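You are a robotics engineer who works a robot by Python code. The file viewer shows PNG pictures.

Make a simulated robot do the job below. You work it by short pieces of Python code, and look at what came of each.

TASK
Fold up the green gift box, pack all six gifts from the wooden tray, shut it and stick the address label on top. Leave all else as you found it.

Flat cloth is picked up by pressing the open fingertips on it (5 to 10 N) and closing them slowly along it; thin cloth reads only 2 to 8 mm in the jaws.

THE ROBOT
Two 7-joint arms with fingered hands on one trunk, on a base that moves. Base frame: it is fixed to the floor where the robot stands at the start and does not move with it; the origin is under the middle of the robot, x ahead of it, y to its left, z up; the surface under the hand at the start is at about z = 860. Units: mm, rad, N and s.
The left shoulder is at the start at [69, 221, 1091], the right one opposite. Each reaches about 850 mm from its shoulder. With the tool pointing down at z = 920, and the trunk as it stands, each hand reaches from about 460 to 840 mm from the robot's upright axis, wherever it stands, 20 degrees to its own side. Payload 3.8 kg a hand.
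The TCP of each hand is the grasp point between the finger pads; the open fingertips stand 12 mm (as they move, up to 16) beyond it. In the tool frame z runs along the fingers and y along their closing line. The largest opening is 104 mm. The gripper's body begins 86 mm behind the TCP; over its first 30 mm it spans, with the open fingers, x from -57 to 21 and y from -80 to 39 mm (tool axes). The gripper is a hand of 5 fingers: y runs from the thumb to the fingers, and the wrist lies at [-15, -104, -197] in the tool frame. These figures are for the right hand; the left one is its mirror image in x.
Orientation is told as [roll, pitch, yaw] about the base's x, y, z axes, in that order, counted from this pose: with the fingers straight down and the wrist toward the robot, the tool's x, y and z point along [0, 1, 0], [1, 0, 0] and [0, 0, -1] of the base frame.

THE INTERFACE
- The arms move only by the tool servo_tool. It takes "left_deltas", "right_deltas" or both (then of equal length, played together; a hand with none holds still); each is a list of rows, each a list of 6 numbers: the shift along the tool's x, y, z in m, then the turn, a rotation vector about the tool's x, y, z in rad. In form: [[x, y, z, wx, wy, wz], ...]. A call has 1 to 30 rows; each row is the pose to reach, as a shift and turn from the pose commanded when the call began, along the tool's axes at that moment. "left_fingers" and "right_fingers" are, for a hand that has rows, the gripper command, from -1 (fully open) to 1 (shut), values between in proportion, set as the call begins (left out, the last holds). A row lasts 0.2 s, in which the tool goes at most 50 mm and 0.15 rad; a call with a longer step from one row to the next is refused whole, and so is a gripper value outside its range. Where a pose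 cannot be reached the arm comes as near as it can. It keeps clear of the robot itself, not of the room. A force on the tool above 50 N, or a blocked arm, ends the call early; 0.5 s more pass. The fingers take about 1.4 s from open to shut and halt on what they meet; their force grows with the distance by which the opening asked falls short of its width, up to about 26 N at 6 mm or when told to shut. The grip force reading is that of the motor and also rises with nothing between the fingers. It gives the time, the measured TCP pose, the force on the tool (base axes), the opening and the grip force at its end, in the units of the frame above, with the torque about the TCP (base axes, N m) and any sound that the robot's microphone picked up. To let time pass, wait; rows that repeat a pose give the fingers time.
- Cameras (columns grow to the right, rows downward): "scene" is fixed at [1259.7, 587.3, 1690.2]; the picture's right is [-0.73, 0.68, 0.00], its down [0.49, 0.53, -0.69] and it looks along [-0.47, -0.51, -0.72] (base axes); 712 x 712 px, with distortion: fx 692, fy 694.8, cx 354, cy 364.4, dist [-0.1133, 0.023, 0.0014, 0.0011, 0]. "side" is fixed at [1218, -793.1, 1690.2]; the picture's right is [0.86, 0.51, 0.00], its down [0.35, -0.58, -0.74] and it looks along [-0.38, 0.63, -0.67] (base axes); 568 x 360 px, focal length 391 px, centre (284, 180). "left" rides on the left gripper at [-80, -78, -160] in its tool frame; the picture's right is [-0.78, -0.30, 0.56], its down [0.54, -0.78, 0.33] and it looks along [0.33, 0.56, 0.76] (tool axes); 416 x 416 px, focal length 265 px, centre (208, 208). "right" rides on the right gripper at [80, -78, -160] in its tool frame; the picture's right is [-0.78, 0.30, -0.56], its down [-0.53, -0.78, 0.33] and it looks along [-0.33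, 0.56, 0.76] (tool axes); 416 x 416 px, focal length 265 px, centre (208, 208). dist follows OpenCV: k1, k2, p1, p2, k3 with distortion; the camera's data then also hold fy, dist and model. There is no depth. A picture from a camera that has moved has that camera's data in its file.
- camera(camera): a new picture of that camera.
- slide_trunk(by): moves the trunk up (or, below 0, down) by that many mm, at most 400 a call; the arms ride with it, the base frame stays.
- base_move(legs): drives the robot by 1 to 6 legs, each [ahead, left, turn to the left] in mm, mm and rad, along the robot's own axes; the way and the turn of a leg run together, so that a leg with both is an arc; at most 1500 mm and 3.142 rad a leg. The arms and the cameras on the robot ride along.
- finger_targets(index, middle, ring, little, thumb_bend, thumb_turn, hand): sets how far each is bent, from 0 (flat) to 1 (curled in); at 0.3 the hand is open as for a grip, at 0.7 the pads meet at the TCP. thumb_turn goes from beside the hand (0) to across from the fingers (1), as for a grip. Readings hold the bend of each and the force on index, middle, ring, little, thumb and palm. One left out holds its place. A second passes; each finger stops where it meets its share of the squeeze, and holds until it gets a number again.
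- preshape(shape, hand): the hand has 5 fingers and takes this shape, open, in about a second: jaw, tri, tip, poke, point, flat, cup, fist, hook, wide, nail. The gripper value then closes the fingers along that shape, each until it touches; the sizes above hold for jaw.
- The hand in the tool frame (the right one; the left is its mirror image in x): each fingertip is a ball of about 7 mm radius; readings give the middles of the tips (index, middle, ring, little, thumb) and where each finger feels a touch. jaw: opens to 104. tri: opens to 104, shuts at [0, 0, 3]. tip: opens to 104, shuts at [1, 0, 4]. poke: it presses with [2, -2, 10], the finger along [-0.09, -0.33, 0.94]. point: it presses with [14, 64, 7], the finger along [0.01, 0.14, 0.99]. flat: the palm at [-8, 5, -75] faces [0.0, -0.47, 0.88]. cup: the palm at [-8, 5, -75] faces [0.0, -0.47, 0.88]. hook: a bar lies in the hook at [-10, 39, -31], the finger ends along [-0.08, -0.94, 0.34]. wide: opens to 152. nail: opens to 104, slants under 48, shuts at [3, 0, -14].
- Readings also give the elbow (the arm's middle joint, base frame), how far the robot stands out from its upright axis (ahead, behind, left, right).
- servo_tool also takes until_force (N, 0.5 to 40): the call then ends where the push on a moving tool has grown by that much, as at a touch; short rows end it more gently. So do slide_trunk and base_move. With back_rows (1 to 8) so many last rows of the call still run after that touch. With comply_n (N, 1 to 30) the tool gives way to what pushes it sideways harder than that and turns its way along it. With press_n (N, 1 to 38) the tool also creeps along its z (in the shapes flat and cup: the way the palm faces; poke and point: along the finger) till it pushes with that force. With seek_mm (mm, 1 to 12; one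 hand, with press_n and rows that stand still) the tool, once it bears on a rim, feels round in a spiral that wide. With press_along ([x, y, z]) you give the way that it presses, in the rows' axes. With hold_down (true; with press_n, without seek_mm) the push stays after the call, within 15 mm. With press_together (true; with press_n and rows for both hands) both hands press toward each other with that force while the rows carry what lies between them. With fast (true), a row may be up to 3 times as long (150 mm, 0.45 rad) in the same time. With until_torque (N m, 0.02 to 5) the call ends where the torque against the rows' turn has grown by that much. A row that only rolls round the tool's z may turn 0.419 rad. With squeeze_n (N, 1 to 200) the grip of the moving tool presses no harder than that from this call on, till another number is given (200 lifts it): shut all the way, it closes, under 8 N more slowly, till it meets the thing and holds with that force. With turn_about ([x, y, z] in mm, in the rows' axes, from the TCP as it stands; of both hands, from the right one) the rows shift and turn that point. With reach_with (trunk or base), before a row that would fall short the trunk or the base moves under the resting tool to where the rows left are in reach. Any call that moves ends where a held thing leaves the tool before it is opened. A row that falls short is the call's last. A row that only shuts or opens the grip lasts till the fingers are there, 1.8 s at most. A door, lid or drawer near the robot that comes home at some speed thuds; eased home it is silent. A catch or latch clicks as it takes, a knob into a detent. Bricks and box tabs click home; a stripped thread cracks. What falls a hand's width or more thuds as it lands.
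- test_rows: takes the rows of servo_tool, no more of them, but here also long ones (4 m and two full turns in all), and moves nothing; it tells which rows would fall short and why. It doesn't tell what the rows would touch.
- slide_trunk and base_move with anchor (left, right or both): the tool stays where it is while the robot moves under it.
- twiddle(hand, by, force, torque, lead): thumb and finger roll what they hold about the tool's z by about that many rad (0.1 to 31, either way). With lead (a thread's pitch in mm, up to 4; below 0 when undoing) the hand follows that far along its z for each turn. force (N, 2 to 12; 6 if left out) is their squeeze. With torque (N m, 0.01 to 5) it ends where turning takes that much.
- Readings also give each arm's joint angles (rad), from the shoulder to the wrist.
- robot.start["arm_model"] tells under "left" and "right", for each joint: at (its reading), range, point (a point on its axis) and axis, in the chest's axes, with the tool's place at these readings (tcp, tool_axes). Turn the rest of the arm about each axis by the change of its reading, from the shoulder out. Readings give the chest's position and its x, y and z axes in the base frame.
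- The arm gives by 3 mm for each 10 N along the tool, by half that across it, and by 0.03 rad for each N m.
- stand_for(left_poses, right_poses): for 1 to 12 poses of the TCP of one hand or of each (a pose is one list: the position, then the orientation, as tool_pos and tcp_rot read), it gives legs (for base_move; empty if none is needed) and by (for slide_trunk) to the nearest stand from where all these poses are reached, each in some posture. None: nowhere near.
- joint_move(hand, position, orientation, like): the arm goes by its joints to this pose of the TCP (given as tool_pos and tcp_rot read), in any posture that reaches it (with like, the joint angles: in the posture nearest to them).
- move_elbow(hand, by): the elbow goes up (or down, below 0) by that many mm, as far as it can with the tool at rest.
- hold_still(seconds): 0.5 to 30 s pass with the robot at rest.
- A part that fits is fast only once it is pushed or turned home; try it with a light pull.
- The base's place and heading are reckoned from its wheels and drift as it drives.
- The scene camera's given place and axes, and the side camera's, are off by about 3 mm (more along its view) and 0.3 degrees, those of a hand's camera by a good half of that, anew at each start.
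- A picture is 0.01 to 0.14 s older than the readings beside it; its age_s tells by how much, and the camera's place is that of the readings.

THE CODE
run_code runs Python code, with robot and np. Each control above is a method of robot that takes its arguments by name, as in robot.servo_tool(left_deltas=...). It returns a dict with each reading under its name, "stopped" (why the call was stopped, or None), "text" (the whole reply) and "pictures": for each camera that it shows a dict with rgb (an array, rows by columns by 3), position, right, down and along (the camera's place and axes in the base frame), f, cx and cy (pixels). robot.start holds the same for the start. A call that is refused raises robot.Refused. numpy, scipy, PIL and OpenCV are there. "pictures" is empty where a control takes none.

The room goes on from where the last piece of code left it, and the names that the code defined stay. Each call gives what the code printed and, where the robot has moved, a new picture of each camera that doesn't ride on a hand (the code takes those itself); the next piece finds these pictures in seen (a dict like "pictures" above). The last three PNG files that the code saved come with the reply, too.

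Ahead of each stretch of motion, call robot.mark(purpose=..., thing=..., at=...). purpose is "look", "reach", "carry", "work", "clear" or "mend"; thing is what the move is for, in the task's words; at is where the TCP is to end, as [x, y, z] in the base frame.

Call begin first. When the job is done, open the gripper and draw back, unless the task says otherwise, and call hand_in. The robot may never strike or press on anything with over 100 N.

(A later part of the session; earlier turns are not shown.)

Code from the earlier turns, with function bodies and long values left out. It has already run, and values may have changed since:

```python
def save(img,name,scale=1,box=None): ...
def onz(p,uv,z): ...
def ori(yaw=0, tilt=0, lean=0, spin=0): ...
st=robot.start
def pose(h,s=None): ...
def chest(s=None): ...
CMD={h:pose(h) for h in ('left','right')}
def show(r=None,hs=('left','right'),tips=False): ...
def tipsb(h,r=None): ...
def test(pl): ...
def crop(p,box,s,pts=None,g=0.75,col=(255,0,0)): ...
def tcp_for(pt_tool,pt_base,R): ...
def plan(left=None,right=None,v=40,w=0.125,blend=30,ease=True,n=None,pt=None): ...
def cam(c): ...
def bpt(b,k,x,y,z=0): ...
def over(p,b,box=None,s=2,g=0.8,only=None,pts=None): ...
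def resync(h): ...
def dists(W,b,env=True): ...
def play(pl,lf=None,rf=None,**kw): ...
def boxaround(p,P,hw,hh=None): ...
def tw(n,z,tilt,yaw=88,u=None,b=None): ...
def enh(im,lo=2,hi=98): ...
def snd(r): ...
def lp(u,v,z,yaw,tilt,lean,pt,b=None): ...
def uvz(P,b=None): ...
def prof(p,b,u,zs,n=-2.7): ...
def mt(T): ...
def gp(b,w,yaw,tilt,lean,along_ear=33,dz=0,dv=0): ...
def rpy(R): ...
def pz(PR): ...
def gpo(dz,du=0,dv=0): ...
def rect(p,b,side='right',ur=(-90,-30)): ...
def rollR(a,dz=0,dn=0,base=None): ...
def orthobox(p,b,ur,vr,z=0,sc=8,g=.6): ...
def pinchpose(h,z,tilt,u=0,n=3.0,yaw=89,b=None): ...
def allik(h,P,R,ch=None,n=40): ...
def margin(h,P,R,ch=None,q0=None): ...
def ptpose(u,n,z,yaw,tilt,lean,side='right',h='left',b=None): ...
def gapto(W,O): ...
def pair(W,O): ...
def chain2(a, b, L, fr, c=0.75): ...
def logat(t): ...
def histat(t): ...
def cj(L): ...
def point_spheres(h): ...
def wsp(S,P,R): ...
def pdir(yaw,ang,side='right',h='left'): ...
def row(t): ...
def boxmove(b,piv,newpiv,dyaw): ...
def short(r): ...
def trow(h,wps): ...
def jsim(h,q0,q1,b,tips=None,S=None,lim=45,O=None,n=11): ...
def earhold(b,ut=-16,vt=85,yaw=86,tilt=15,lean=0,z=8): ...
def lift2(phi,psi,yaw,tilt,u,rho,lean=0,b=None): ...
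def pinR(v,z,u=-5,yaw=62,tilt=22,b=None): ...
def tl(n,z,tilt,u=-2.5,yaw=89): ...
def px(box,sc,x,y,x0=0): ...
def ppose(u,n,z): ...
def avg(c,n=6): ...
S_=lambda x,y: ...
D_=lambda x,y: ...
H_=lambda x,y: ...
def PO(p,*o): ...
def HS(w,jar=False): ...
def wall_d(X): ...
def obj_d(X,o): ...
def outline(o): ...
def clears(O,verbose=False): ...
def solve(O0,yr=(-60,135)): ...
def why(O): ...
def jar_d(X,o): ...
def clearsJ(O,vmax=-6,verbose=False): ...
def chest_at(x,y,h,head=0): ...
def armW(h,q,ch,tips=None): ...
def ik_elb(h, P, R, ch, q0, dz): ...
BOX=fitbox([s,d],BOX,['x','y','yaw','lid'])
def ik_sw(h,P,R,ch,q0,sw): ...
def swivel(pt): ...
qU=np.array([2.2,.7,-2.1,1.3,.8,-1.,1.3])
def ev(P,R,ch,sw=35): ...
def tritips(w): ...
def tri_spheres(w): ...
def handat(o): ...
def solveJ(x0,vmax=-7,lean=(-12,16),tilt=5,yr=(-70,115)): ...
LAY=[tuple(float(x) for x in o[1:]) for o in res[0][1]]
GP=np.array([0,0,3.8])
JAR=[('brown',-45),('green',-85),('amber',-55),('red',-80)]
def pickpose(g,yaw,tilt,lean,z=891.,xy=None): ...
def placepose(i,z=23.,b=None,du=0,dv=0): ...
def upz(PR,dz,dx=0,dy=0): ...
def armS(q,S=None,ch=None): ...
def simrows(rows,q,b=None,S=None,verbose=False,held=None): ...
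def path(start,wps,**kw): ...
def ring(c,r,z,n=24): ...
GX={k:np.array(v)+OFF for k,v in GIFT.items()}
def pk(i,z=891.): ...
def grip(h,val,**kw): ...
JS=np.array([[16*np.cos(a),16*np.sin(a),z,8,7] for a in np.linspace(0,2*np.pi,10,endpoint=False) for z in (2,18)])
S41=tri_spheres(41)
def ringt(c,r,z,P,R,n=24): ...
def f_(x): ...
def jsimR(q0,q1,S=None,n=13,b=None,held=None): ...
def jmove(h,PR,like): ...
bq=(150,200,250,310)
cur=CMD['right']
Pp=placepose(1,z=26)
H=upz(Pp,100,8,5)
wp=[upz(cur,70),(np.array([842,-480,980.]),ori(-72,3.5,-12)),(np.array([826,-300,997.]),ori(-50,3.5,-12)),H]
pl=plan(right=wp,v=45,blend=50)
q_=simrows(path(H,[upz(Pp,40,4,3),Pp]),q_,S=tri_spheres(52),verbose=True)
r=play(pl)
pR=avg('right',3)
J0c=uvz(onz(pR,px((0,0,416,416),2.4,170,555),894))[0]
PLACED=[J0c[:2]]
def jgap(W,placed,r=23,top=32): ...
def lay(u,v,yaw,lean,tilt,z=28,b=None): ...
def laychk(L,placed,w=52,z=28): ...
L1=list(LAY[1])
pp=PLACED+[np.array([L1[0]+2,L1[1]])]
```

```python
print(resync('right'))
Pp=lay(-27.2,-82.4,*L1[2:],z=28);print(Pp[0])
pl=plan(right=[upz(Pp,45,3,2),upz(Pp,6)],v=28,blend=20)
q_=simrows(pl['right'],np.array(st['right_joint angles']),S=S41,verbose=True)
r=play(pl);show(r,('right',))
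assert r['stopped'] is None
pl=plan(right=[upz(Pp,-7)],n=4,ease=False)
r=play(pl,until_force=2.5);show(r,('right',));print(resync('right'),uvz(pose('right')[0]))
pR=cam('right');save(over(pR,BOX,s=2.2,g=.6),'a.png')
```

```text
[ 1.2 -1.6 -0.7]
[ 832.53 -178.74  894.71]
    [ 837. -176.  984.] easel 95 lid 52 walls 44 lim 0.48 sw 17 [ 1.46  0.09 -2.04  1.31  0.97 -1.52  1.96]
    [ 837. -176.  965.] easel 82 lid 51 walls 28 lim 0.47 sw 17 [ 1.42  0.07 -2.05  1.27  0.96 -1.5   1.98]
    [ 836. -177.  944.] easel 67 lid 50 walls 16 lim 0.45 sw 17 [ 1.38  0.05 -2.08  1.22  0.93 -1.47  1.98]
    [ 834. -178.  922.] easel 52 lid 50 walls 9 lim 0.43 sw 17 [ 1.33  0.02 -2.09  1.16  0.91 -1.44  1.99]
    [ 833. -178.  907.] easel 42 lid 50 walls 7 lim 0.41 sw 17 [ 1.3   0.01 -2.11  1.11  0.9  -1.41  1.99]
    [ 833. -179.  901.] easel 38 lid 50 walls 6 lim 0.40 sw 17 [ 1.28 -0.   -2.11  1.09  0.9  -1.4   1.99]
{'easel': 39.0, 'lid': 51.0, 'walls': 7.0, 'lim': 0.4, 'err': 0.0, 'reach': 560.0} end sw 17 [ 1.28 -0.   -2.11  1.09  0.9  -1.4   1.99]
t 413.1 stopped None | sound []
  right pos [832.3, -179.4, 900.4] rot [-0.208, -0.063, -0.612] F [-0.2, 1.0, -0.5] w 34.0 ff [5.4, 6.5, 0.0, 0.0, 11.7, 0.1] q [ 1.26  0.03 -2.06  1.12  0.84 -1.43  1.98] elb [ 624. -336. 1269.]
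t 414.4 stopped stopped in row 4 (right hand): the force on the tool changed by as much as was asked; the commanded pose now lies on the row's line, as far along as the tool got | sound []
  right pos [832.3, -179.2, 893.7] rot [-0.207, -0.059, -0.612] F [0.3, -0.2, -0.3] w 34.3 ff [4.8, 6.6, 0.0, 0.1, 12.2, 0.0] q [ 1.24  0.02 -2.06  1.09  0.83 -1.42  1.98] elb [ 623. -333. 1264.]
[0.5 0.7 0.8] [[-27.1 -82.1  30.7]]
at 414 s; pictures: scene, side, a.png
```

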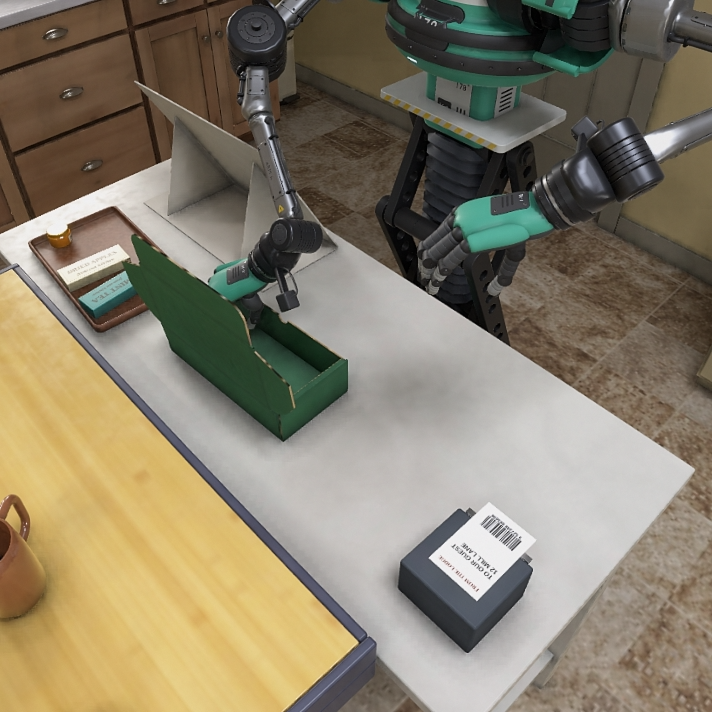

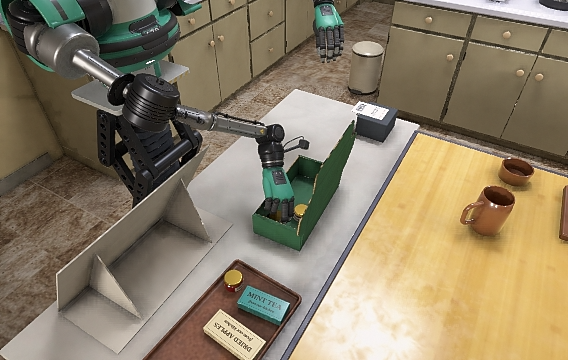

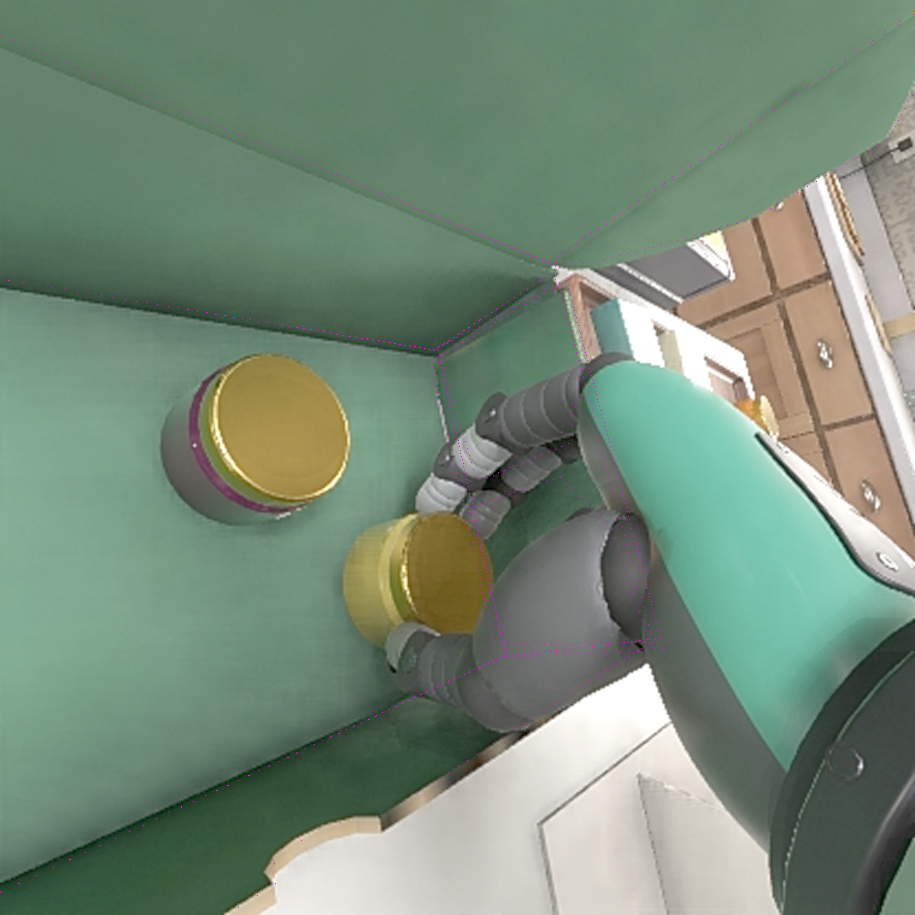

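```python
cur=CMD['right']
P2=pk(2,z=890);H2=upz(P2,85,-15,5);print(P2[0])
E0=(np.array([832,-300,995.]),ori(-45,0,-3))
wpb=[upz(cur,85,3,2),E0]
pl=plan(right=wpb,v=45,blend=40)
q0=simrows(pl['right'],np.array(st['right_joint angles']),S=tri_spheres(48),verbose=True)
q1,e=ik_sw('right',*H2,chest(),qU,40);print(q1.round(2),e)
jsimR(q0,q1,tri_spheres(50),n=9)
q_=simrows(path(H2,[upz(P2,30),P2]),q1,verbose=True)
L2=list(LAY[2]);Pp2=lay(*L2,z=26);Hp2=upz(Pp2,100,3,0)
wp2=[upz(P2,70),(np.array([890,-520,980.]),ori(-30,-5,14)),(np.array([830,-300,997.]),ori(25,-5,14)),Hp2]
q_=simrows(path(P2,wp2,v=45,blend=50),q_,S=S41,held=JS,verbose=True)
q_=simrows(path(Hp2,[Pp2]),q_,S=S41,verbose=True)
```

```text
[ 932.09 -651.57  893.67]
    [ 833. -178.  911.] easel 39 lid 48 walls 6 lim 0.44 sw 13 [ 1.28  0.04 -2.04  1.15  0.84 -1.45  1.98]
    [ 834. -177.  943.] easel 60 lid 50 walls 12 lim 0.48 sw 13 [ 1.34  0.08 -2.01  1.24  0.87 -1.5   1.97]
    [ 835. -192.  975.] easel 78 lid 53 walls 32 lim 0.46 sw 13 [ 1.41  0.17 -1.98  1.37  0.89 -1.54  1.98]
    [ 834. -227.  986.] easel 72 lid 59 walls 39 lim 0.48 sw 13 [ 1.44  0.3  -1.98  1.5   0.89 -1.53  2.03]
    [ 833. -263.  990.] easel 60 lid 65 walls 42 lim 0.51 sw 13 [ 1.47  0.44 -1.98  1.6   0.87 -1.5   2.07]
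    [ 832. -289.  994.] easel 60 lid 73 walls 53 lim 0.54 sw 13 [ 1.48  0.53 -1.98  1.65  0.86 -1.47  2.09]
    [ 832. -300.  995.] easel 60 lid 78 walls 60 lim 0.55 sw 13 [ 1.48  0.57 -1.98  1.68  0.86 -1.46  2.09]
{'easel': 40.0, 'lid': 49.0, 'walls': 6.0, 'lim': 0.44, 'err': 0.0, 'reach': 553.0} end sw 14 [ 1.48  0.57 -1.98  1.68  0.86 -1.46  2.09]
[ 1.61  0.93 -2.37  1.05  1.37 -0.5   1.51] 1.450007334783718e-05
   [ 832. -300.  995.] [ -3.  -0. -45.] easel 60 lid 78 walls 59 table 123 sw 13
   [ 844. -335.  979.] [ -4.   3. -46.] easel 67 lid 72 walls 75 table 105 sw 17
   [ 857. -371.  966.] [ -3.   6. -48.] easel 74 lid 69 walls 103 table 91 sw 20
   [ 869. -410.  957.] [ -2.   8. -49.] easel 80 lid 87 walls 137 table 81 sw 24
   [ 881. -452.  952.] [  1.  10. -50.] easel 85 lid 106 walls 177 table 75 sw 27
   [ 893. -496.  952.] [  4.  10. -51.] easel 87 lid 145 walls 222 table 74 sw 30
   [ 903. -543.  956.] [  7.  10. -52.] easel 87 lid 193 walls 270 table 78 sw 34
   [ 912. -593.  965.] [ 10.   8. -53.] easel 83 lid 245 walls 321 table 87 sw 37
   [ 917. -647.  979.] [ 14.   5. -54.] easel 78 lid 299 walls 375 table 102 sw 39
    [ 925. -649.  951.] easel 67 lid 291 walls 371 lim 0.24 sw 42 [ 1.48  0.85 -2.33  0.9   1.47 -0.45  1.44]
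    [ 930. -651.  922.] easel 47 lid 283 walls 363 lim 0.31 sw 43 [ 1.35  0.77 -2.25  0.72  1.59 -0.41  1.31]
    [ 932. -652.  894.] easel 23 lid 277 walls 351 lim 0.44 sw 41 [ 1.19  0.67 -2.13  0.5   1.73 -0.4   1.11]
{'easel': 24.0, 'lid': 278.0, 'walls': 352.0, 'lim': 0.24, 'err': 0.0, 'reach': 615.0} end sw 41 [ 1.19  0.67 -2.13  0.5   1.73 -0.4   1.11]
    [ 932. -652.  914.] easel 40 lid 281 walls 359 lim 0.36 sw 42 [ 1.29  0.74 -2.2   0.65  1.63 -0.41  1.25]
    [ 929. -643.  949.] easel 66 lid 284 walls 368 lim 0.30 sw 40 [ 1.45  0.85 -2.26  0.88  1.46 -0.45  1.38]
    [ 918. -608.  969.] easel 70 lid 263 walls 341 lim 0.27 sw 36 [ 1.57  0.94 -2.29  1.12  1.29 -0.47  1.46]
    [ 906. -571.  974.] easel 63 lid 239 walls 307 lim 0.26 sw 33 [ 1.62  0.99 -2.3   1.27  1.19 -0.47  1.47]
    [ 895. -535.  978.] easel 59 lid 221 walls 273 lim 0.26 sw 31 [ 1.65  1.02 -2.31  1.39  1.12 -0.46  1.44]
    [ 885. -503.  981.] easel 57 lid 204 walls 240 lim 0.25 sw 30 [ 1.68  1.03 -2.32  1.47  1.11 -0.44  1.38]
    [ 877. -474.  984.] easel 57 lid 178 walls 212 lim 0.23 sw 30 [ 1.7   1.02 -2.33  1.52  1.13 -0.41  1.28]
    [ 870. -445.  986.] easel 58 lid 156 walls 184 lim 0.22 sw 30 [ 1.72  1.01 -2.35  1.56  1.18 -0.38  1.17]
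    [ 862. -417.  988.] easel 59 lid 132 walls 156 lim 0.20 sw 30 [ 1.74  0.98 -2.36  1.6   1.25 -0.35  1.04]
    [ 854. -389.  990.] easel 61 lid 106 walls 129 lim 0.20 sw 30 [ 1.75  0.95 -2.37  1.62  1.35 -0.33  0.88]
    [ 846. -360.  992.] easel 64 lid 82 walls 103 lim 0.22 sw 30 [ 1.74  0.92 -2.35  1.64  1.46 -0.33  0.71]
    [ 839. -332.  994.] easel 68 lid 65 walls 79 lim 0.26 sw 28 [ 1.71  0.9  -2.3   1.65  1.57 -0.34  0.52]
    [ 833. -302.  996.] easel 72 lid 53 walls 55 lim 0.32 sw 26 [ 1.67  0.86 -2.24  1.64  1.67 -0.37  0.34]
    [ 830. -269.  996.] easel 72 lid 54 walls 37 lim 0.40 sw 23 [ 1.62  0.8  -2.17  1.61  1.76 -0.41  0.18]
    [ 829. -235.  995.] easel 72 lid 51 walls 29 lim 0.47 sw 21 [ 1.56  0.72 -2.09  1.55  1.84 -0.46  0.03]
    [ 828. -200.  994.] easel 76 lid 44 walls 33 lim 0.55 sw 18 [ 1.51  0.64 -2.02  1.48  1.91 -0.53 -0.12]
    [ 827. -165.  994.] easel 86 lid 38 walls 40 lim 0.61 sw 15 [ 1.46  0.54 -1.95  1.39  1.97 -0.6  -0.25]
    [ 827. -140.  993.] easel 97 lid 35 walls 40 lim 0.65 sw 13 [ 1.43  0.46 -1.91  1.31  2.   -0.65 -0.35]
    [ 827. -130.  993.] easel 102 lid 34 walls 40 lim 0.67 sw 12 [ 1.42  0.43 -1.89  1.28  2.02 -0.68 -0.39]
{'easel': 41.0, 'lid': 34.0, 'walls': 29.0, 'lim': 0.2, 'err': 0.0, 'reach': 607.0} end sw 13 [ 1.42  0.43 -1.89  1.28  2.02 -0.68 -0.39]
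    [ 826. -130.  959.] easel 83 lid 32 walls 24 lim 0.68 sw 11 [ 1.34  0.4  -1.89  1.2   2.02 -0.65 -0.45]
    [ 825. -130.  926.] easel 59 lid 30 walls 8 lim 0.69 sw 10 [ 1.27  0.36 -1.88  1.11  2.04 -0.63 -0.52]
    [ 824. -130.  893.] easel 35 lid 29 walls 5 lim 0.71 sw 8 [ 1.18  0.3  -1.85  0.99  2.06 -0.63 -0.62]
{'easel': 35.0, 'lid': 29.0, 'walls': 5.0, 'lim': 0.68, 'err': 0.0, 'reach': 573.0} end sw 9 [ 1.18  0.3  -1.85  0.99  2.06 -0.63 -0.62]
at 414 s; pictures: none, as the robot has not moved
```

```python
for yaw in (-40,-55,-65,-75,-90):
  for lean,tilt in((14,-5),(8,-5)):
    PR=pickpose('amber',yaw,tilt,lean,z=890,xy=GX['amber']);q,e=ik_sw('right',*PR,chest(),q1,33);W,pt=armS(q);D=dists(W,BOX);i=D['easel'].argmin()
    print(yaw,lean,round(e,1),round(D['easel'].min()),W[i].round(),round(np.linalg.norm(pt[5]-pt[1])),q.round(2))
for L in [(-32.9,-32,55,14,-5),(-32.9,-32,55,8,-5),(-32,-29,55,8,-5),(-30,-27,50,8,-5),(-30,-27,50,5,-5),(-29,-27,55,5,0)]:
    laychk(L,[PLACED[0],np.array([-27.1,-82.1])],w=48)
```

```text
-40 14 0.8 12 [ 709. -574. 1158.   30.    8.] 623 [ 1.06  0.58 -1.82  0.19  2.2  -0.46  0.18]
-40 8 1.2 20 [ 708. -555. 1169.   30.    8.] 623 [ 1.14  0.53 -2.4   0.19  2.56 -0.45  0.3 ]
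-55 14 0.0 21 [ 709. -572. 1169.   30.    8.] 616 [ 1.15  0.69 -1.96  0.5   1.58 -0.43  1.12]
-55 8 0.0 27 [ 714. -547. 1173.   30.    8.] 622 [ 1.13  0.57 -1.96  0.32  1.63 -0.54  1.  ]
-65 14 0.0 25 [ 715. -561. 1170.   30.    8.] 614 [ 1.16  0.67 -1.98  0.53  1.38 -0.52  1.47]
-65 8 0.4 27 [ 711. -523. 1175.   30.    8.] 623 [ 1.11  0.49 -1.94  0.19  1.57 -0.63  1.18]
-75 14 0.0 29 [ 713. -543. 1175.   30.    8.] 616 [ 1.16  0.62 -1.99  0.48  1.33 -0.63  1.68]
-75 8 3.6 30 [ 716. -513. 1175.   30.    8.] 623 [ 1.12  0.46 -1.95  0.19  1.48 -0.71  1.42]
-90 14 1.9 27 [ 706. -499. 1177.   30.    8.] 623 [ 1.11  0.44 -1.96  0.19  1.4  -0.77  1.78]
-90 8 11.1 34 [ 710. -496. 1183.   30.    8.] 623 [ 1.13  0.43 -2.    0.19  1.44 -0.84  1.72]
[-32.9 -32.   55.   14.   -5. ] {'front': 3.9, 'back': 32.4, 'ir': 54.5, 'sr': 56.9, 'lid': 29.4, 'wr': 67.8} jars [3.2, 5.2] c-c [53.8, 50.4]
[-32.9 -32.   55.    8.   -5. ] {'front': 0.8, 'back': 40.3, 'ir': 57.6, 'sr': 60.1, 'lid': 35.5, 'wr': 78.4} jars [3.3, 5.6] c-c [53.8, 50.4]
[-32 -29  55   8  -5] {'front': 1.7, 'back': 39.5, 'ir': 60.6, 'sr': 63.1, 'lid': 34.6, 'wr': 79.7} jars [4.8, 7.2] c-c [52.8, 53.3]
[-30 -27  50   8  -5] {'front': 1.2, 'back': 39.0, 'ir': 63.0, 'sr': 65.7, 'lid': 34.0, 'wr': 79.5} jars [1.7, 10.2] c-c [50.9, 55.2]
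[-30 -27  50   5  -5] {'front': -0.5, 'back': 42.9, 'ir': 64.6, 'sr': 67.3, 'lid': 37.0, 'wr': 84.3} jars [1.6, 10.3] c-c [50.9, 55.2]
[-29 -27  55   5   0] {'front': 0.2, 'back': 45.2, 'ir': 60.4, 'sr': 62.9, 'lid': 38.7, 'wr': 82.9} jars [3.7, 6.8] c-c [49.9, 55.1]
at 414 s; pictures: none, as the robot has not moved
```

```python
PLACED.append(np.array([-27.1,-83.]))
JAR[2]=('amber',-65)
P2=pk(2,z=890);H2=upz(P2,85,-12,5)
q1,e=ik_sw('right',*H2,chest(),q1,42);print(q1.round(2),e)
robot.mark(purpose='clear',thing='green jar (gift)',at=[float(x) for x in upz(cur,85,3,2)[0].round()])
r=grip('right',0.08);show(r,('right',))
assert r['right_grip_width']>44
robot.mark(purpose='reach',thing='amber jar (gift)',at=[float(x) for x in P2[0].round()])
r=play(pl);show(r,('right',))
assert r['stopped'] is None
jsimR(st['right_joint angles'],q1,tri_spheres(50),n=6)
r=jmove('right',H2,q1);show(r,('right',));print(resync('right'))
pR=avg('right',3);save(crop(pR,(60,150,300,400),4,pts=np.vstack([ring(GX[k],21.5,898) for k in ('amber',)])),'a.png')
```

```text
[ 1.62  0.87 -2.41  1.04  1.32 -0.59  1.76] 5.380515340880382e-06
t 415.9 stopped None | sound []
  right pos [832.1, -179.2, 894.0] rot [-0.208, -0.061, -0.613] F [-0.3, 0.2, -0.4] w 48.1 ff [0.1, 0.1, 0.0, 0.1, 0.0, 0.0] q [ 1.24  0.02 -2.06  1.09  0.83 -1.42  1.98] elb [ 623. -333. 1264.]
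t 417.8 stopped None | sound []
  right pos [832.3, -299.2, 995.7] rot [-0.052, -0.003, -0.789] F [0.7, -0.1, -0.2] w 47.1 ff [0.0, 0.0, 0.0, 0.0, 0.0, 0.0] q [ 1.47  0.56 -1.97  1.67  0.84 -1.47  2.09] elb [ 609. -487. 1336.]
   [ 831. -300.  995.] [ -3.  -0. -45.] easel 59 lid 79 walls 59 table 124 sw 12
   [ 853. -358.  971.] [ -3.   4. -49.] easel 69 lid 65 walls 91 table 98 sw 18
   [ 873. -421.  957.] [ -1.   6. -53.] easel 81 lid 86 walls 146 table 82 sw 25
   [ 892. -491.  953.] [  3.   8. -57.] easel 89 lid 135 walls 214 table 77 sw 31
   [ 909. -566.  961.] [  8.   7. -61.] easel 91 lid 213 walls 291 table 84 sw 36
   [ 920. -647.  981.] [ 14.   5. -64.] easel 88 lid 299 walls 374 table 104 sw 41
t 419.5 stopped None | sound []
  right pos [920.1, -646.6, 977.8] rot [0.245, 0.091, -1.109] F [0.6, -0.3, 0.5] w 47.1 ff [0.0, 0.0, 0.0, 0.0, 0.1, 0.0] q [ 1.56  0.9  -2.28  1.03  1.27 -0.63  1.72] elb [ 551. -572. 1355.]
[-0.1  0.6  0.5]
at 419 s; pictures: scene, side, a.png
```

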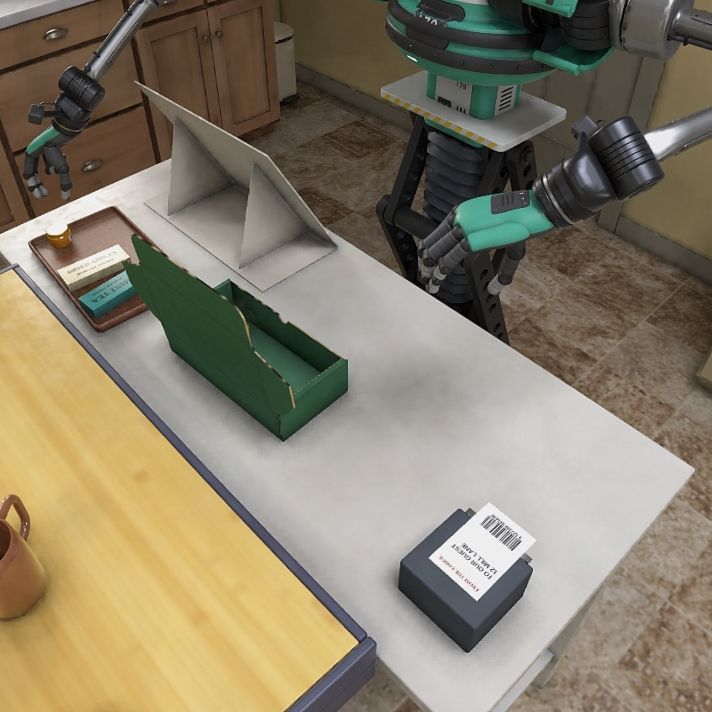

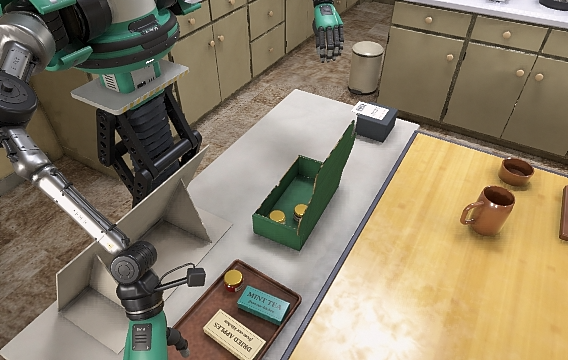

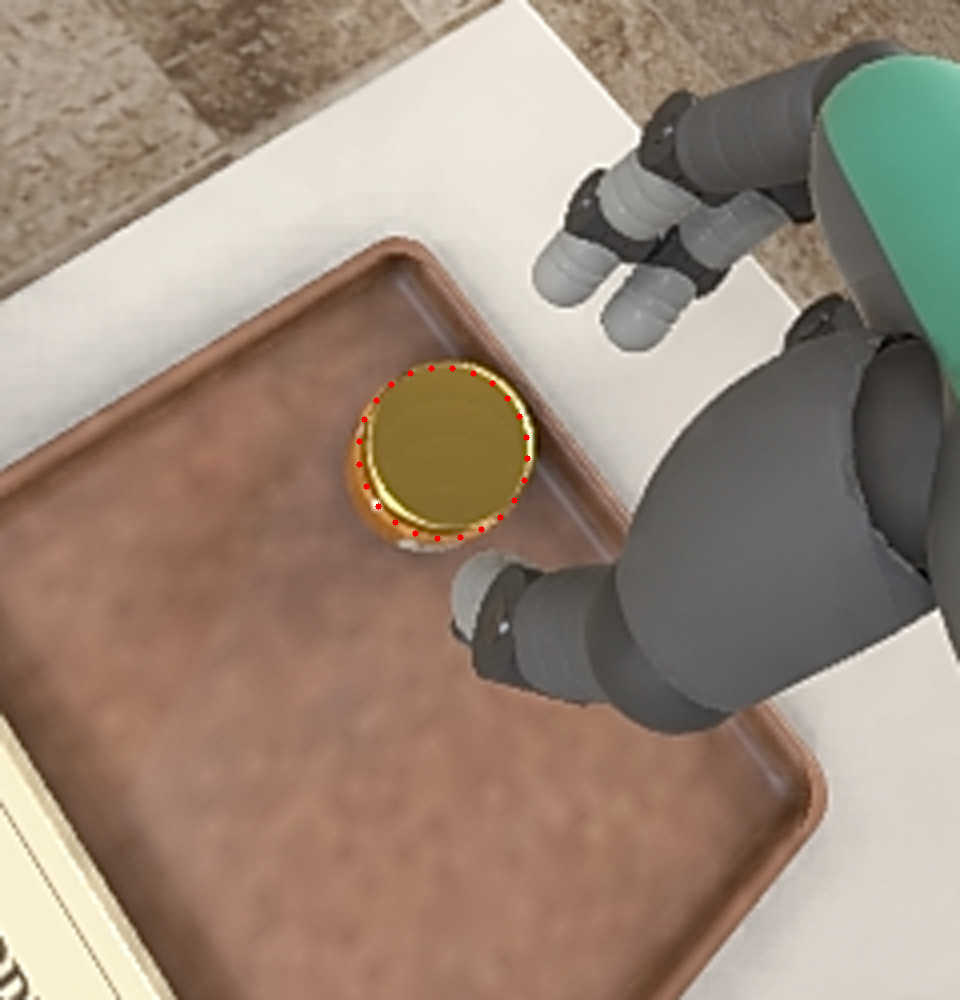

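```python
c2=onz(pR,px((60,150,300,400),4,451,447),898);print(c2,GX['amber'])
for p_ in [(430,255),(640,530),(820,780)]: print('rim',onz(pR,px((60,150,300,400),4,*p_),879).round(1))
for L in [(-32.9,-32,55,14,-5),(-32,-30,55,14,-1),(-31,-29,55,14,0),(-31,-29,58,14,0),(-30,-28,58,14,0)]:
    laychk(L,PLACED,w=48)
for tilt,z in((-5,890),(0,890),(0,891)):
    PR=pickpose('amber',-65,tilt,14,z=z,xy=c2[:2]);T=PR[0]+tritips(60)@PR[1].T;print(T[[0,1,4]].round(1).tolist())
    q_=simrows(path(CMD['right'],[upz(PR,30),PR]),np.array(st['right_joint angles']))
```

```text
[ 932.24 -652.41  898.  ] [ 932.65 -650.77]
rim [ 979. -689.  879.]
rim [ 881.4 -684.3  879. ]
rim [ 800.9 -678.   879. ]
[-32.9 -32.   55.   14.   -5. ] {'front': 3.9, 'back': 32.4, 'ir': 54.5, 'sr': 56.9, 'lid': 29.4, 'wr': 67.8} jars [3.2, 5.7] c-c [53.8, 51.3]
[-32 -30  55  14  -1] {'front': 3.2, 'back': 34.7, 'ir': 53.4, 'sr': 55.6, 'lid': 31.4, 'wr': 68.3} jars [3.4, 6.2] c-c [52.8, 53.2]
[-31 -29  55  14   0] {'front': 3.6, 'back': 34.6, 'ir': 53.6, 'sr': 55.1, 'lid': 31.1, 'wr': 68.1} jars [3.3, 6.3] c-c [51.8, 54.1]
[-31 -29  58  14   0] {'front': 5.5, 'back': 33.6, 'ir': 52.6, 'sr': 54.8, 'lid': 30.0, 'wr': 67.1} jars [5.4, 4.7] c-c [51.8, 54.1]
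[-30 -28  58  14   0] {'front': 6.5, 'back': 32.7, 'ir': 53.5, 'sr': 55.8, 'lid': 29.0, 'wr': 66.8} jars [5.4, 4.8] c-c [50.8, 55.1]
[[956.3, -682.4, 889.0], [939.8, -687.5, 883.7], [917.6, -619.1, 894.1]]
{'easel': 28.0, 'lid': 276.0, 'walls': 349.0, 'lim': 0.3, 'err': 0.0, 'reach': 615.0} end sw 41 [ 1.2   0.65 -2.14  0.51  1.53 -0.49  1.46]
[[955.6, -682.9, 892.2], [939.2, -688.1, 886.7], [918.2, -618.6, 891.0]]
{'easel': 27.0, 'lid': 260.0, 'walls': 332.0, 'lim': 0.27, 'err': 0.0, 'reach': 608.0} end sw 46 [ 1.25  0.66 -2.27  0.63  1.26 -0.48  1.83]
[[955.6, -682.9, 893.2], [939.2, -688.1, 887.7], [918.2, -618.6, 892.0]]
{'easel': 28.0, 'lid': 260.0, 'walls': 333.0, 'lim': 0.27, 'err': 0.0, 'reach': 607.0} end sw 46 [ 1.26  0.66 -2.27  0.64  1.26 -0.48  1.83]
at 419 s; pictures: none, as the robot has not moved
```

```python
LAY[2]=(-30.5,-28.5,58,14,0);GX['amber']=np.array([932.4,-651.2])
P2=pk(2,z=891.5)
pl=plan(right=[upz(P2,35),P2],v=28,blend=20)
r=play(pl,rf=-0.15);show(r,('right',));print(tipsb('right').round(1))
assert r['stopped'] is None and max(r['right_finger forces'])<.6
r=grip('right',1,squeeze_n=12);show(r,('right',));print(r['right_fingertips'],r['right_touch'])
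pR=avg('right',3);save(crop(pR,(130,185,270,325),7,pts=tipsb('right'),g=.7),'a.png')
```

```text
t 420.8 stopped None | sound []
  right pos [931.6, -652.2, 895.5] rot [0.246, -0.008, -1.135] F [-0.6, -0.5, -0.2] w 58.8 ff [0.1, 0.1, 0.0, 0.1, 0.1, 0.1] q [ 1.22  0.7  -2.11  0.67  1.11 -0.53  1.84] elb [ 570. -523. 1278.]
[[ 955.8 -681.6  894.1]
 [ 940.4 -689.2  889.9]
 [ 894.3 -662.   943.2]
 [ 881.7 -666.7  946.7]
 [ 916.6 -617.7  891.8]]
t 422.1 stopped None | sound []
  right pos [931.6, -652.4, 895.3] rot [0.246, -0.008, -1.135] F [0.0, 0.4, 0.0] w 37.9 ff [1.5, 2.1, 0.1, 0.0, 3.7, 0.1] q [ 1.22  0.7  -2.11  0.67  1.11 -0.53  1.85] elb [ 570. -526. 1277.]
[[8.2, 23.8, 3.5], [-9.1, 25.7, 4.8], [-25.2, -6.5, -55.6], [-35.9, -9.1, -61.8], [0.5, -29.0, 2.9]] [[6.8, 19.7, 3.6], [-7.6, 20.5, 6.5], None, None, [-1.1, -22.5, 3.5]]
at 422 s; pictures: scene, side, a.png
```

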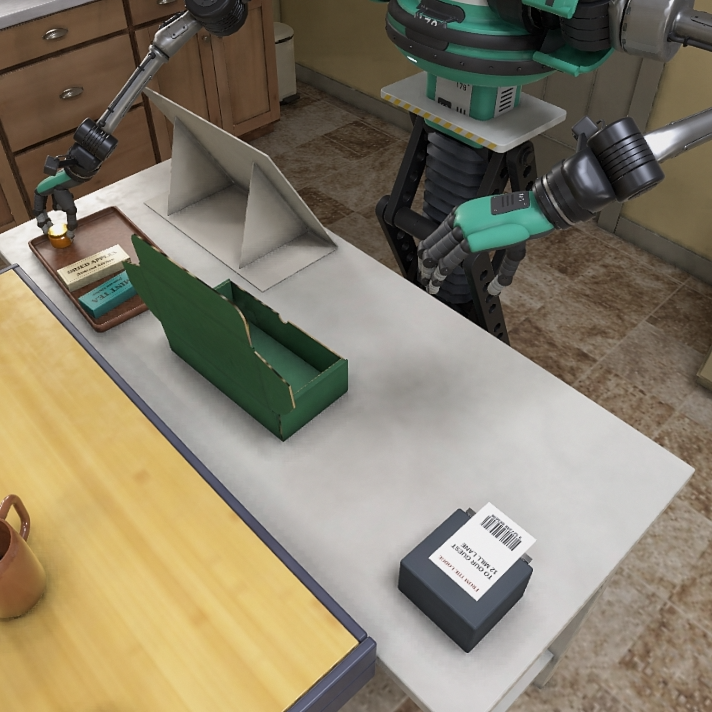

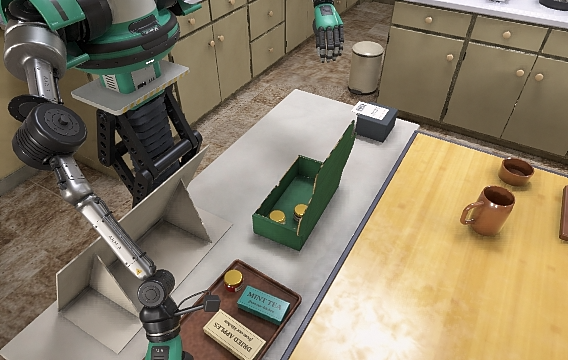

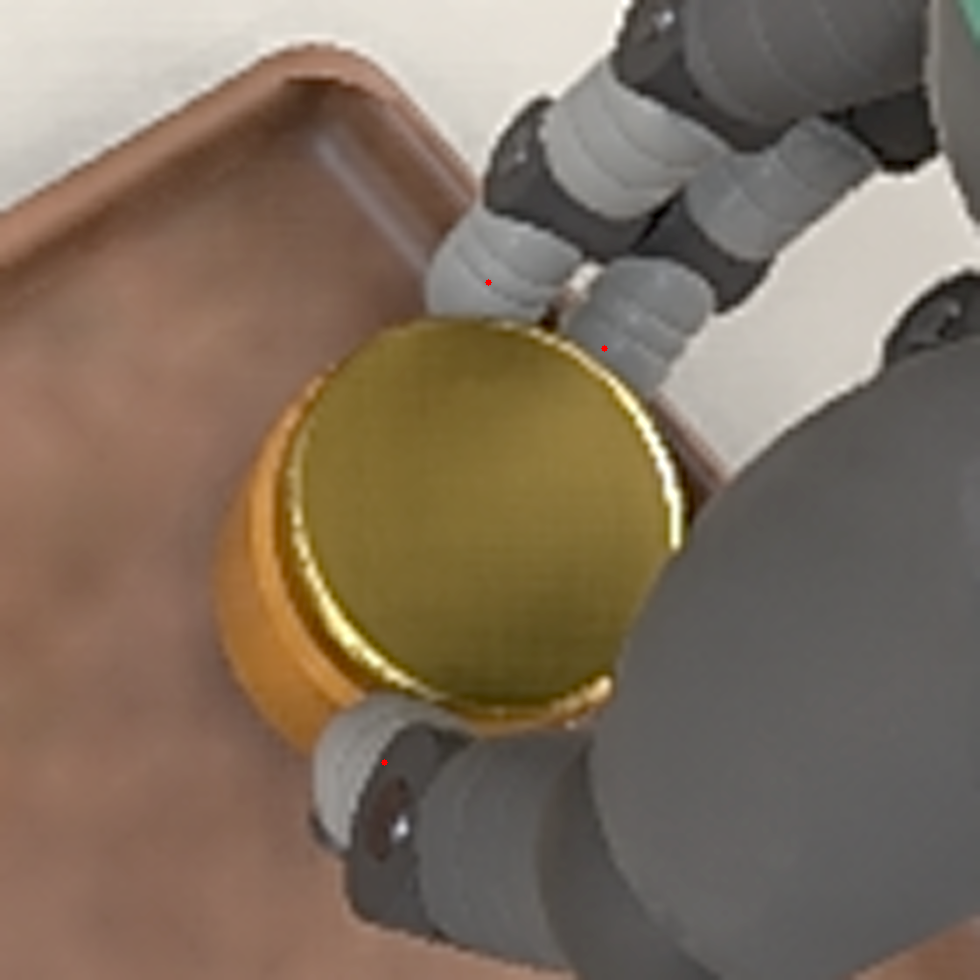

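```python
print(resync('right'));cur=CMD['right']
L2=list(LAY[2]);Pp2=lay(*L2,z=27);Hp2=upz(Pp2,100,3,0)
wp2=[upz(cur,65),(np.array([890,-540,985.]),ori(-35,0,14)),(np.array([828,-310,1000.]),ori(22,0,14)),Hp2]
pl=plan(right=wp2,v=45,w=.14,blend=50)
q_=simrows(pl['right'],np.array(st['right_joint angles']),S=S41,held=JS,verbose=True)
q_=simrows(path(Hp2,[Pp2]),q_,S=S41,verbose=True)
r=test(pl)
```

```text
[ 0.3 -0.2  0.9]
    [ 932. -653.  916.] easel 38 lid 263 walls 339 lim 0.44 sw 36 [ 1.29  0.76 -2.13  0.78  1.07 -0.57  1.87]
    [ 929. -644.  951.] easel 60 lid 266 walls 352 lim 0.43 sw 33 [ 1.4   0.87 -2.14  0.99  0.99 -0.64  1.89]
    [ 918. -615.  969.] easel 61 lid 253 walls 340 lim 0.42 sw 29 [ 1.48  0.97 -2.15  1.19  0.9  -0.64  1.86]
    [ 907. -586.  975.] easel 52 lid 237 walls 317 lim 0.41 sw 28 [ 1.52  1.03 -2.16  1.33  0.83 -0.62  1.82]
    [ 896. -556.  981.] easel 47 lid 226 walls 292 lim 0.40 sw 26 [ 1.55  1.08 -2.17  1.44  0.8  -0.58  1.75]
    [ 887. -526.  985.] easel 44 lid 217 walls 264 lim 0.38 sw 25 [ 1.58  1.1  -2.18  1.52  0.78 -0.55  1.67]
    [ 878. -494.  988.] easel 42 lid 197 walls 233 lim 0.36 sw 25 [ 1.6   1.11 -2.2   1.59  0.78 -0.5   1.59]
    [ 869. -463.  990.] easel 41 lid 171 walls 202 lim 0.34 sw 25 [ 1.63  1.1  -2.23  1.64  0.8  -0.46  1.49]
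    [ 861. -431.  992.] easel 42 lid 147 walls 171 lim 0.30 sw 25 [ 1.66  1.08 -2.26  1.68  0.84 -0.41  1.39]
    [ 852. -400.  994.] easel 43 lid 119 walls 140 lim 0.25 sw 26 [ 1.7   1.04 -2.31  1.71  0.9  -0.35  1.28]
    [ 844. -368.  996.] easel 46 lid 94 walls 111 lim 0.19 sw 29 [ 1.75  0.99 -2.38  1.72  0.99 -0.29  1.16]
    [ 835. -337.  998.] easel 50 lid 75 walls 84 lim 0.09 sw 34 [ 1.82  0.89 -2.47  1.73  1.1  -0.2   1.05]
    [ 830. -304.  999.] easel 57 lid 59 walls 59 lim 0.03 sw 38 [ 1.86  0.78 -2.54  1.72  1.38 -0.12  0.77]
    [ 828. -269.  999.] easel 59 lid 58 walls 40 lim 0.25 sw 29 [ 1.71  0.8  -2.31  1.67  1.68 -0.24  0.3 ]
    [ 828. -233.  997.] easel 60 lid 56 walls 31 lim 0.41 sw 23 [ 1.59  0.75 -2.16  1.6   1.84 -0.33  0.03]
    [ 828. -198.  996.] easel 63 lid 47 walls 35 lim 0.53 sw 18 [ 1.5   0.67 -2.04  1.52  1.94 -0.42 -0.17]
    [ 829. -162.  995.] easel 74 lid 40 walls 41 lim 0.63 sw 14 [ 1.44  0.57 -1.94  1.41  2.02 -0.52 -0.35]
    [ 829. -137.  994.] easel 85 lid 36 walls 41 lim 0.68 sw 11 [ 1.4   0.49 -1.89  1.33  2.06 -0.6  -0.47]
    [ 829. -126.  994.] easel 90 lid 34 walls 42 lim 0.70 sw 10 [ 1.38  0.46 -1.86  1.29  2.08 -0.63 -0.51]
{'easel': 39.0, 'lid': 34.0, 'walls': 32.0, 'lim': 0.03, 'err': 0.0, 'reach': 596.0} end sw 11 [ 1.38  0.46 -1.86  1.29  2.08 -0.63 -0.51]
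    [ 828. -126.  960.] easel 75 lid 32 walls 25 lim 0.71 sw 9 [ 1.3   0.42 -1.85  1.21  2.09 -0.61 -0.58]
    [ 827. -126.  927.] easel 50 lid 31 walls 10 lim 0.73 sw 8 [ 1.22  0.38 -1.83  1.11  2.1  -0.6  -0.66]
    [ 826. -126.  894.] easel 26 lid 29 walls 7 lim 0.73 sw 6 [ 1.14  0.33 -1.8   0.99  2.13 -0.6  -0.76]
{'easel': 27.0, 'lid': 29.0, 'walls': 7.0, 'lim': 0.71, 'err': 0.0, 'reach': 573.0} end sw 6 [ 1.14  0.33 -1.8   0.99  2.13 -0.6  -0.76]
19 rows: every row is in reach
right fingertips at the last pose, as now bent (base frame): [[833.0, -100.0, 992.0], [850.0, -107.0, 988.0], [861.0, -150.0, 1042.0], [871.0, -157.0, 1046.0], [816.0, -151.0, 991.0]]
at 422 s; pictures: scene, side
```

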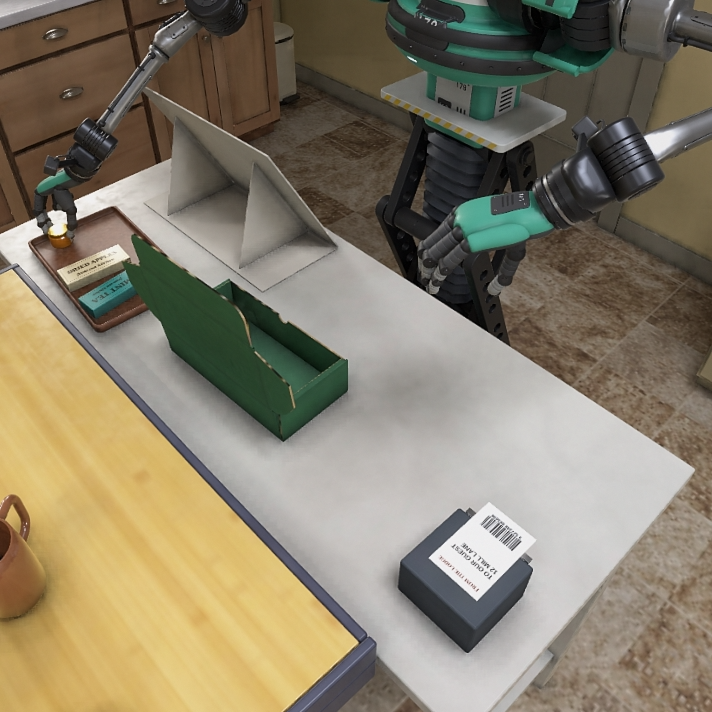

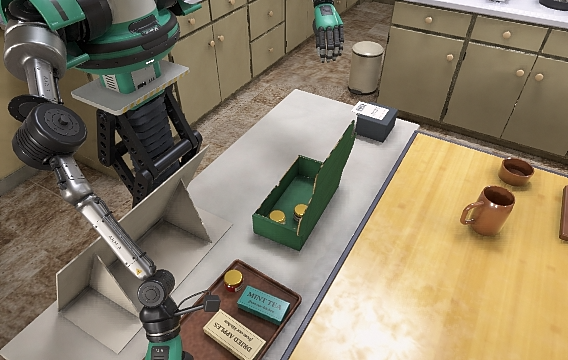

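```python
wp2=[upz(cur,65),(np.array([890,-540,985.]),ori(-38,-3,8)),(np.array([826,-310,1000.]),ori(18,-8,6)),Hp2]
pl=plan(right=wp2,v=45,w=.14,blend=50)
q_=simrows(pl['right'],np.array(st['right_joint angles']),S=S41,held=JS,verbose=True)
q_=simrows(path(Hp2,[Pp2]),q_,S=S41,verbose=True)
```

```text
[ 932. -653.  916.] easel 38 lid 263 walls 339 lim 0.44 sw 36 [ 1.29  0.76 -2.13  0.78  1.07 -0.57  1.87]
    [ 928. -643.  951.] easel 61 lid 265 walls 351 lim 0.43 sw 32 [ 1.41  0.87 -2.14  0.98  1.   -0.65  1.87]
    [ 917. -612.  970.] easel 69 lid 247 walls 336 lim 0.41 sw 29 [ 1.49  0.95 -2.15  1.18  0.95 -0.68  1.81]
    [ 905. -581.  976.] easel 66 lid 226 walls 312 lim 0.40 sw 28 [ 1.54  0.99 -2.17  1.31  0.93 -0.69  1.73]
    [ 894. -549.  982.] easel 65 lid 209 walls 284 lim 0.38 sw 26 [ 1.58  1.02 -2.18  1.42  0.93 -0.69  1.63]
    [ 884. -517.  986.] easel 64 lid 196 walls 256 lim 0.37 sw 25 [ 1.61  1.03 -2.19  1.5   0.93 -0.68  1.54]
    [ 875. -485.  989.] easel 64 lid 187 walls 224 lim 0.36 sw 24 [ 1.64  1.03 -2.21  1.57  0.94 -0.66  1.46]
    [ 866. -453.  991.] easel 64 lid 165 walls 193 lim 0.35 sw 24 [ 1.66  1.02 -2.22  1.63  0.95 -0.63  1.36]
    [ 857. -421.  993.] easel 65 lid 138 walls 162 lim 0.34 sw 24 [ 1.67  1.   -2.23  1.67  0.99 -0.61  1.26]
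    [ 848. -389.  995.] easel 67 lid 107 walls 131 lim 0.33 sw 24 [ 1.69  0.97 -2.24  1.7   1.04 -0.58  1.15]
    [ 839. -356.  997.] easel 70 lid 82 walls 101 lim 0.32 sw 24 [ 1.7   0.92 -2.25  1.72  1.11 -0.56  1.03]
    [ 831. -324.  999.] easel 73 lid 65 walls 74 lim 0.32 sw 25 [ 1.71  0.87 -2.25  1.73  1.19 -0.53  0.89]
    [ 827. -291.  999.] easel 70 lid 57 walls 50 lim 0.33 sw 25 [ 1.7   0.81 -2.23  1.71  1.3  -0.49  0.72]
    [ 827. -258.  998.] easel 67 lid 56 walls 35 lim 0.38 sw 24 [ 1.65  0.75 -2.18  1.66  1.46 -0.46  0.5 ]
    [ 827. -225.  997.] easel 67 lid 54 walls 31 lim 0.47 sw 20 [ 1.58  0.7  -2.1   1.59  1.63 -0.47  0.23]
    [ 828. -192.  996.] easel 71 lid 46 walls 38 lim 0.58 sw 16 [ 1.49  0.64 -1.99  1.51  1.77 -0.51 -0.03]
    [ 828. -159.  995.] easel 79 lid 40 walls 41 lim 0.69 sw 11 [ 1.4   0.56 -1.88  1.41  1.89 -0.58 -0.26]
    [ 829. -136.  994.] easel 87 lid 36 walls 41 lim 0.76 sw 7 [ 1.35  0.5  -1.81  1.33  1.96 -0.64 -0.42]
    [ 829. -126.  994.] easel 90 lid 34 walls 42 lim 0.78 sw 6 [ 1.33  0.47 -1.78  1.29  1.99 -0.67 -0.48]
{'easel': 39.0, 'lid': 34.0, 'walls': 31.0, 'lim': 0.32, 'err': 0.0, 'reach': 596.0} end sw 6 [ 1.33  0.47 -1.78  1.29  1.99 -0.67 -0.48]
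    [ 828. -126.  960.] easel 70 lid 32 walls 25 lim 0.79 sw 5 [ 1.26  0.43 -1.77  1.21  2.   -0.64 -0.55]
    [ 827. -126.  927.] easel 46 lid 31 walls 10 lim 0.79 sw 4 [ 1.18  0.39 -1.76  1.11  2.02 -0.63 -0.64]
    [ 826. -126.  894.] easel 22 lid 29 walls 7 lim 0.74 sw 2 [ 1.1   0.33 -1.73  0.99  2.04 -0.63 -0.74]
{'easel': 22.0, 'lid': 29.0, 'walls': 7.0, 'lim': 0.74, 'err': 0.0, 'reach': 573.0} end sw 2 [ 1.1   0.33 -1.73  0.99  2.04 -0.63 -0.74]
at 422 s; pictures: none, as the robot has not moved
```

```python
robot.mark(purpose='carry',thing='amber jar (gift)',at=[float(x) for x in Pp2[0].round()])
r=play(pl);show(r,('right',));print(resync('right'))
pR=avg('right',3);save(over(pR,BOX,s=2.4,g=.65,pts=np.vstack([ring(bpt(BOX,'base',*c_)[:2],21.5,894) for c_ in PLACED])),'a.png')
q_=simrows(path(CMD['right'],[Pp2]),np.array(st['right_joint angles']),S=S41,verbose=True)
```

```text
t 426.6 stopped None | sound []
  right pos [829.7, -125.3, 992.9] rot [0.249, -0.005, 1.082] F [0.1, 0.0, -2.1] w 36.7 ff [5.5, 5.0, 0.0, 0.0, 11.0, 0.1] q [ 1.32  0.47 -1.77  1.28  1.99 -0.67 -0.48] elb [ 614. -460. 1298.]
[ 0.9 -0.4  1.4]
    [ 829. -126.  961.] easel 69 lid 31 walls 26 lim 0.80 sw 5 [ 1.26  0.43 -1.76  1.2   2.   -0.65 -0.55]
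    [ 827. -126.  927.] easel 45 lid 30 walls 11 lim 0.79 sw 3 [ 1.18  0.39 -1.75  1.11  2.02 -0.64 -0.63]
    [ 826. -126.  894.] easel 21 lid 29 walls 7 lim 0.74 sw 1 [ 1.11  0.34 -1.72  1.    2.04 -0.63 -0.73]
{'easel': 21.0, 'lid': 29.0, 'walls': 7.0, 'lim': 0.74, 'err': 0.0, 'reach': 573.0} end sw 2 [ 1.11  0.34 -1.72  1.    2.04 -0.63 -0.73]
at 427 s; pictures: scene, side, a.png
```

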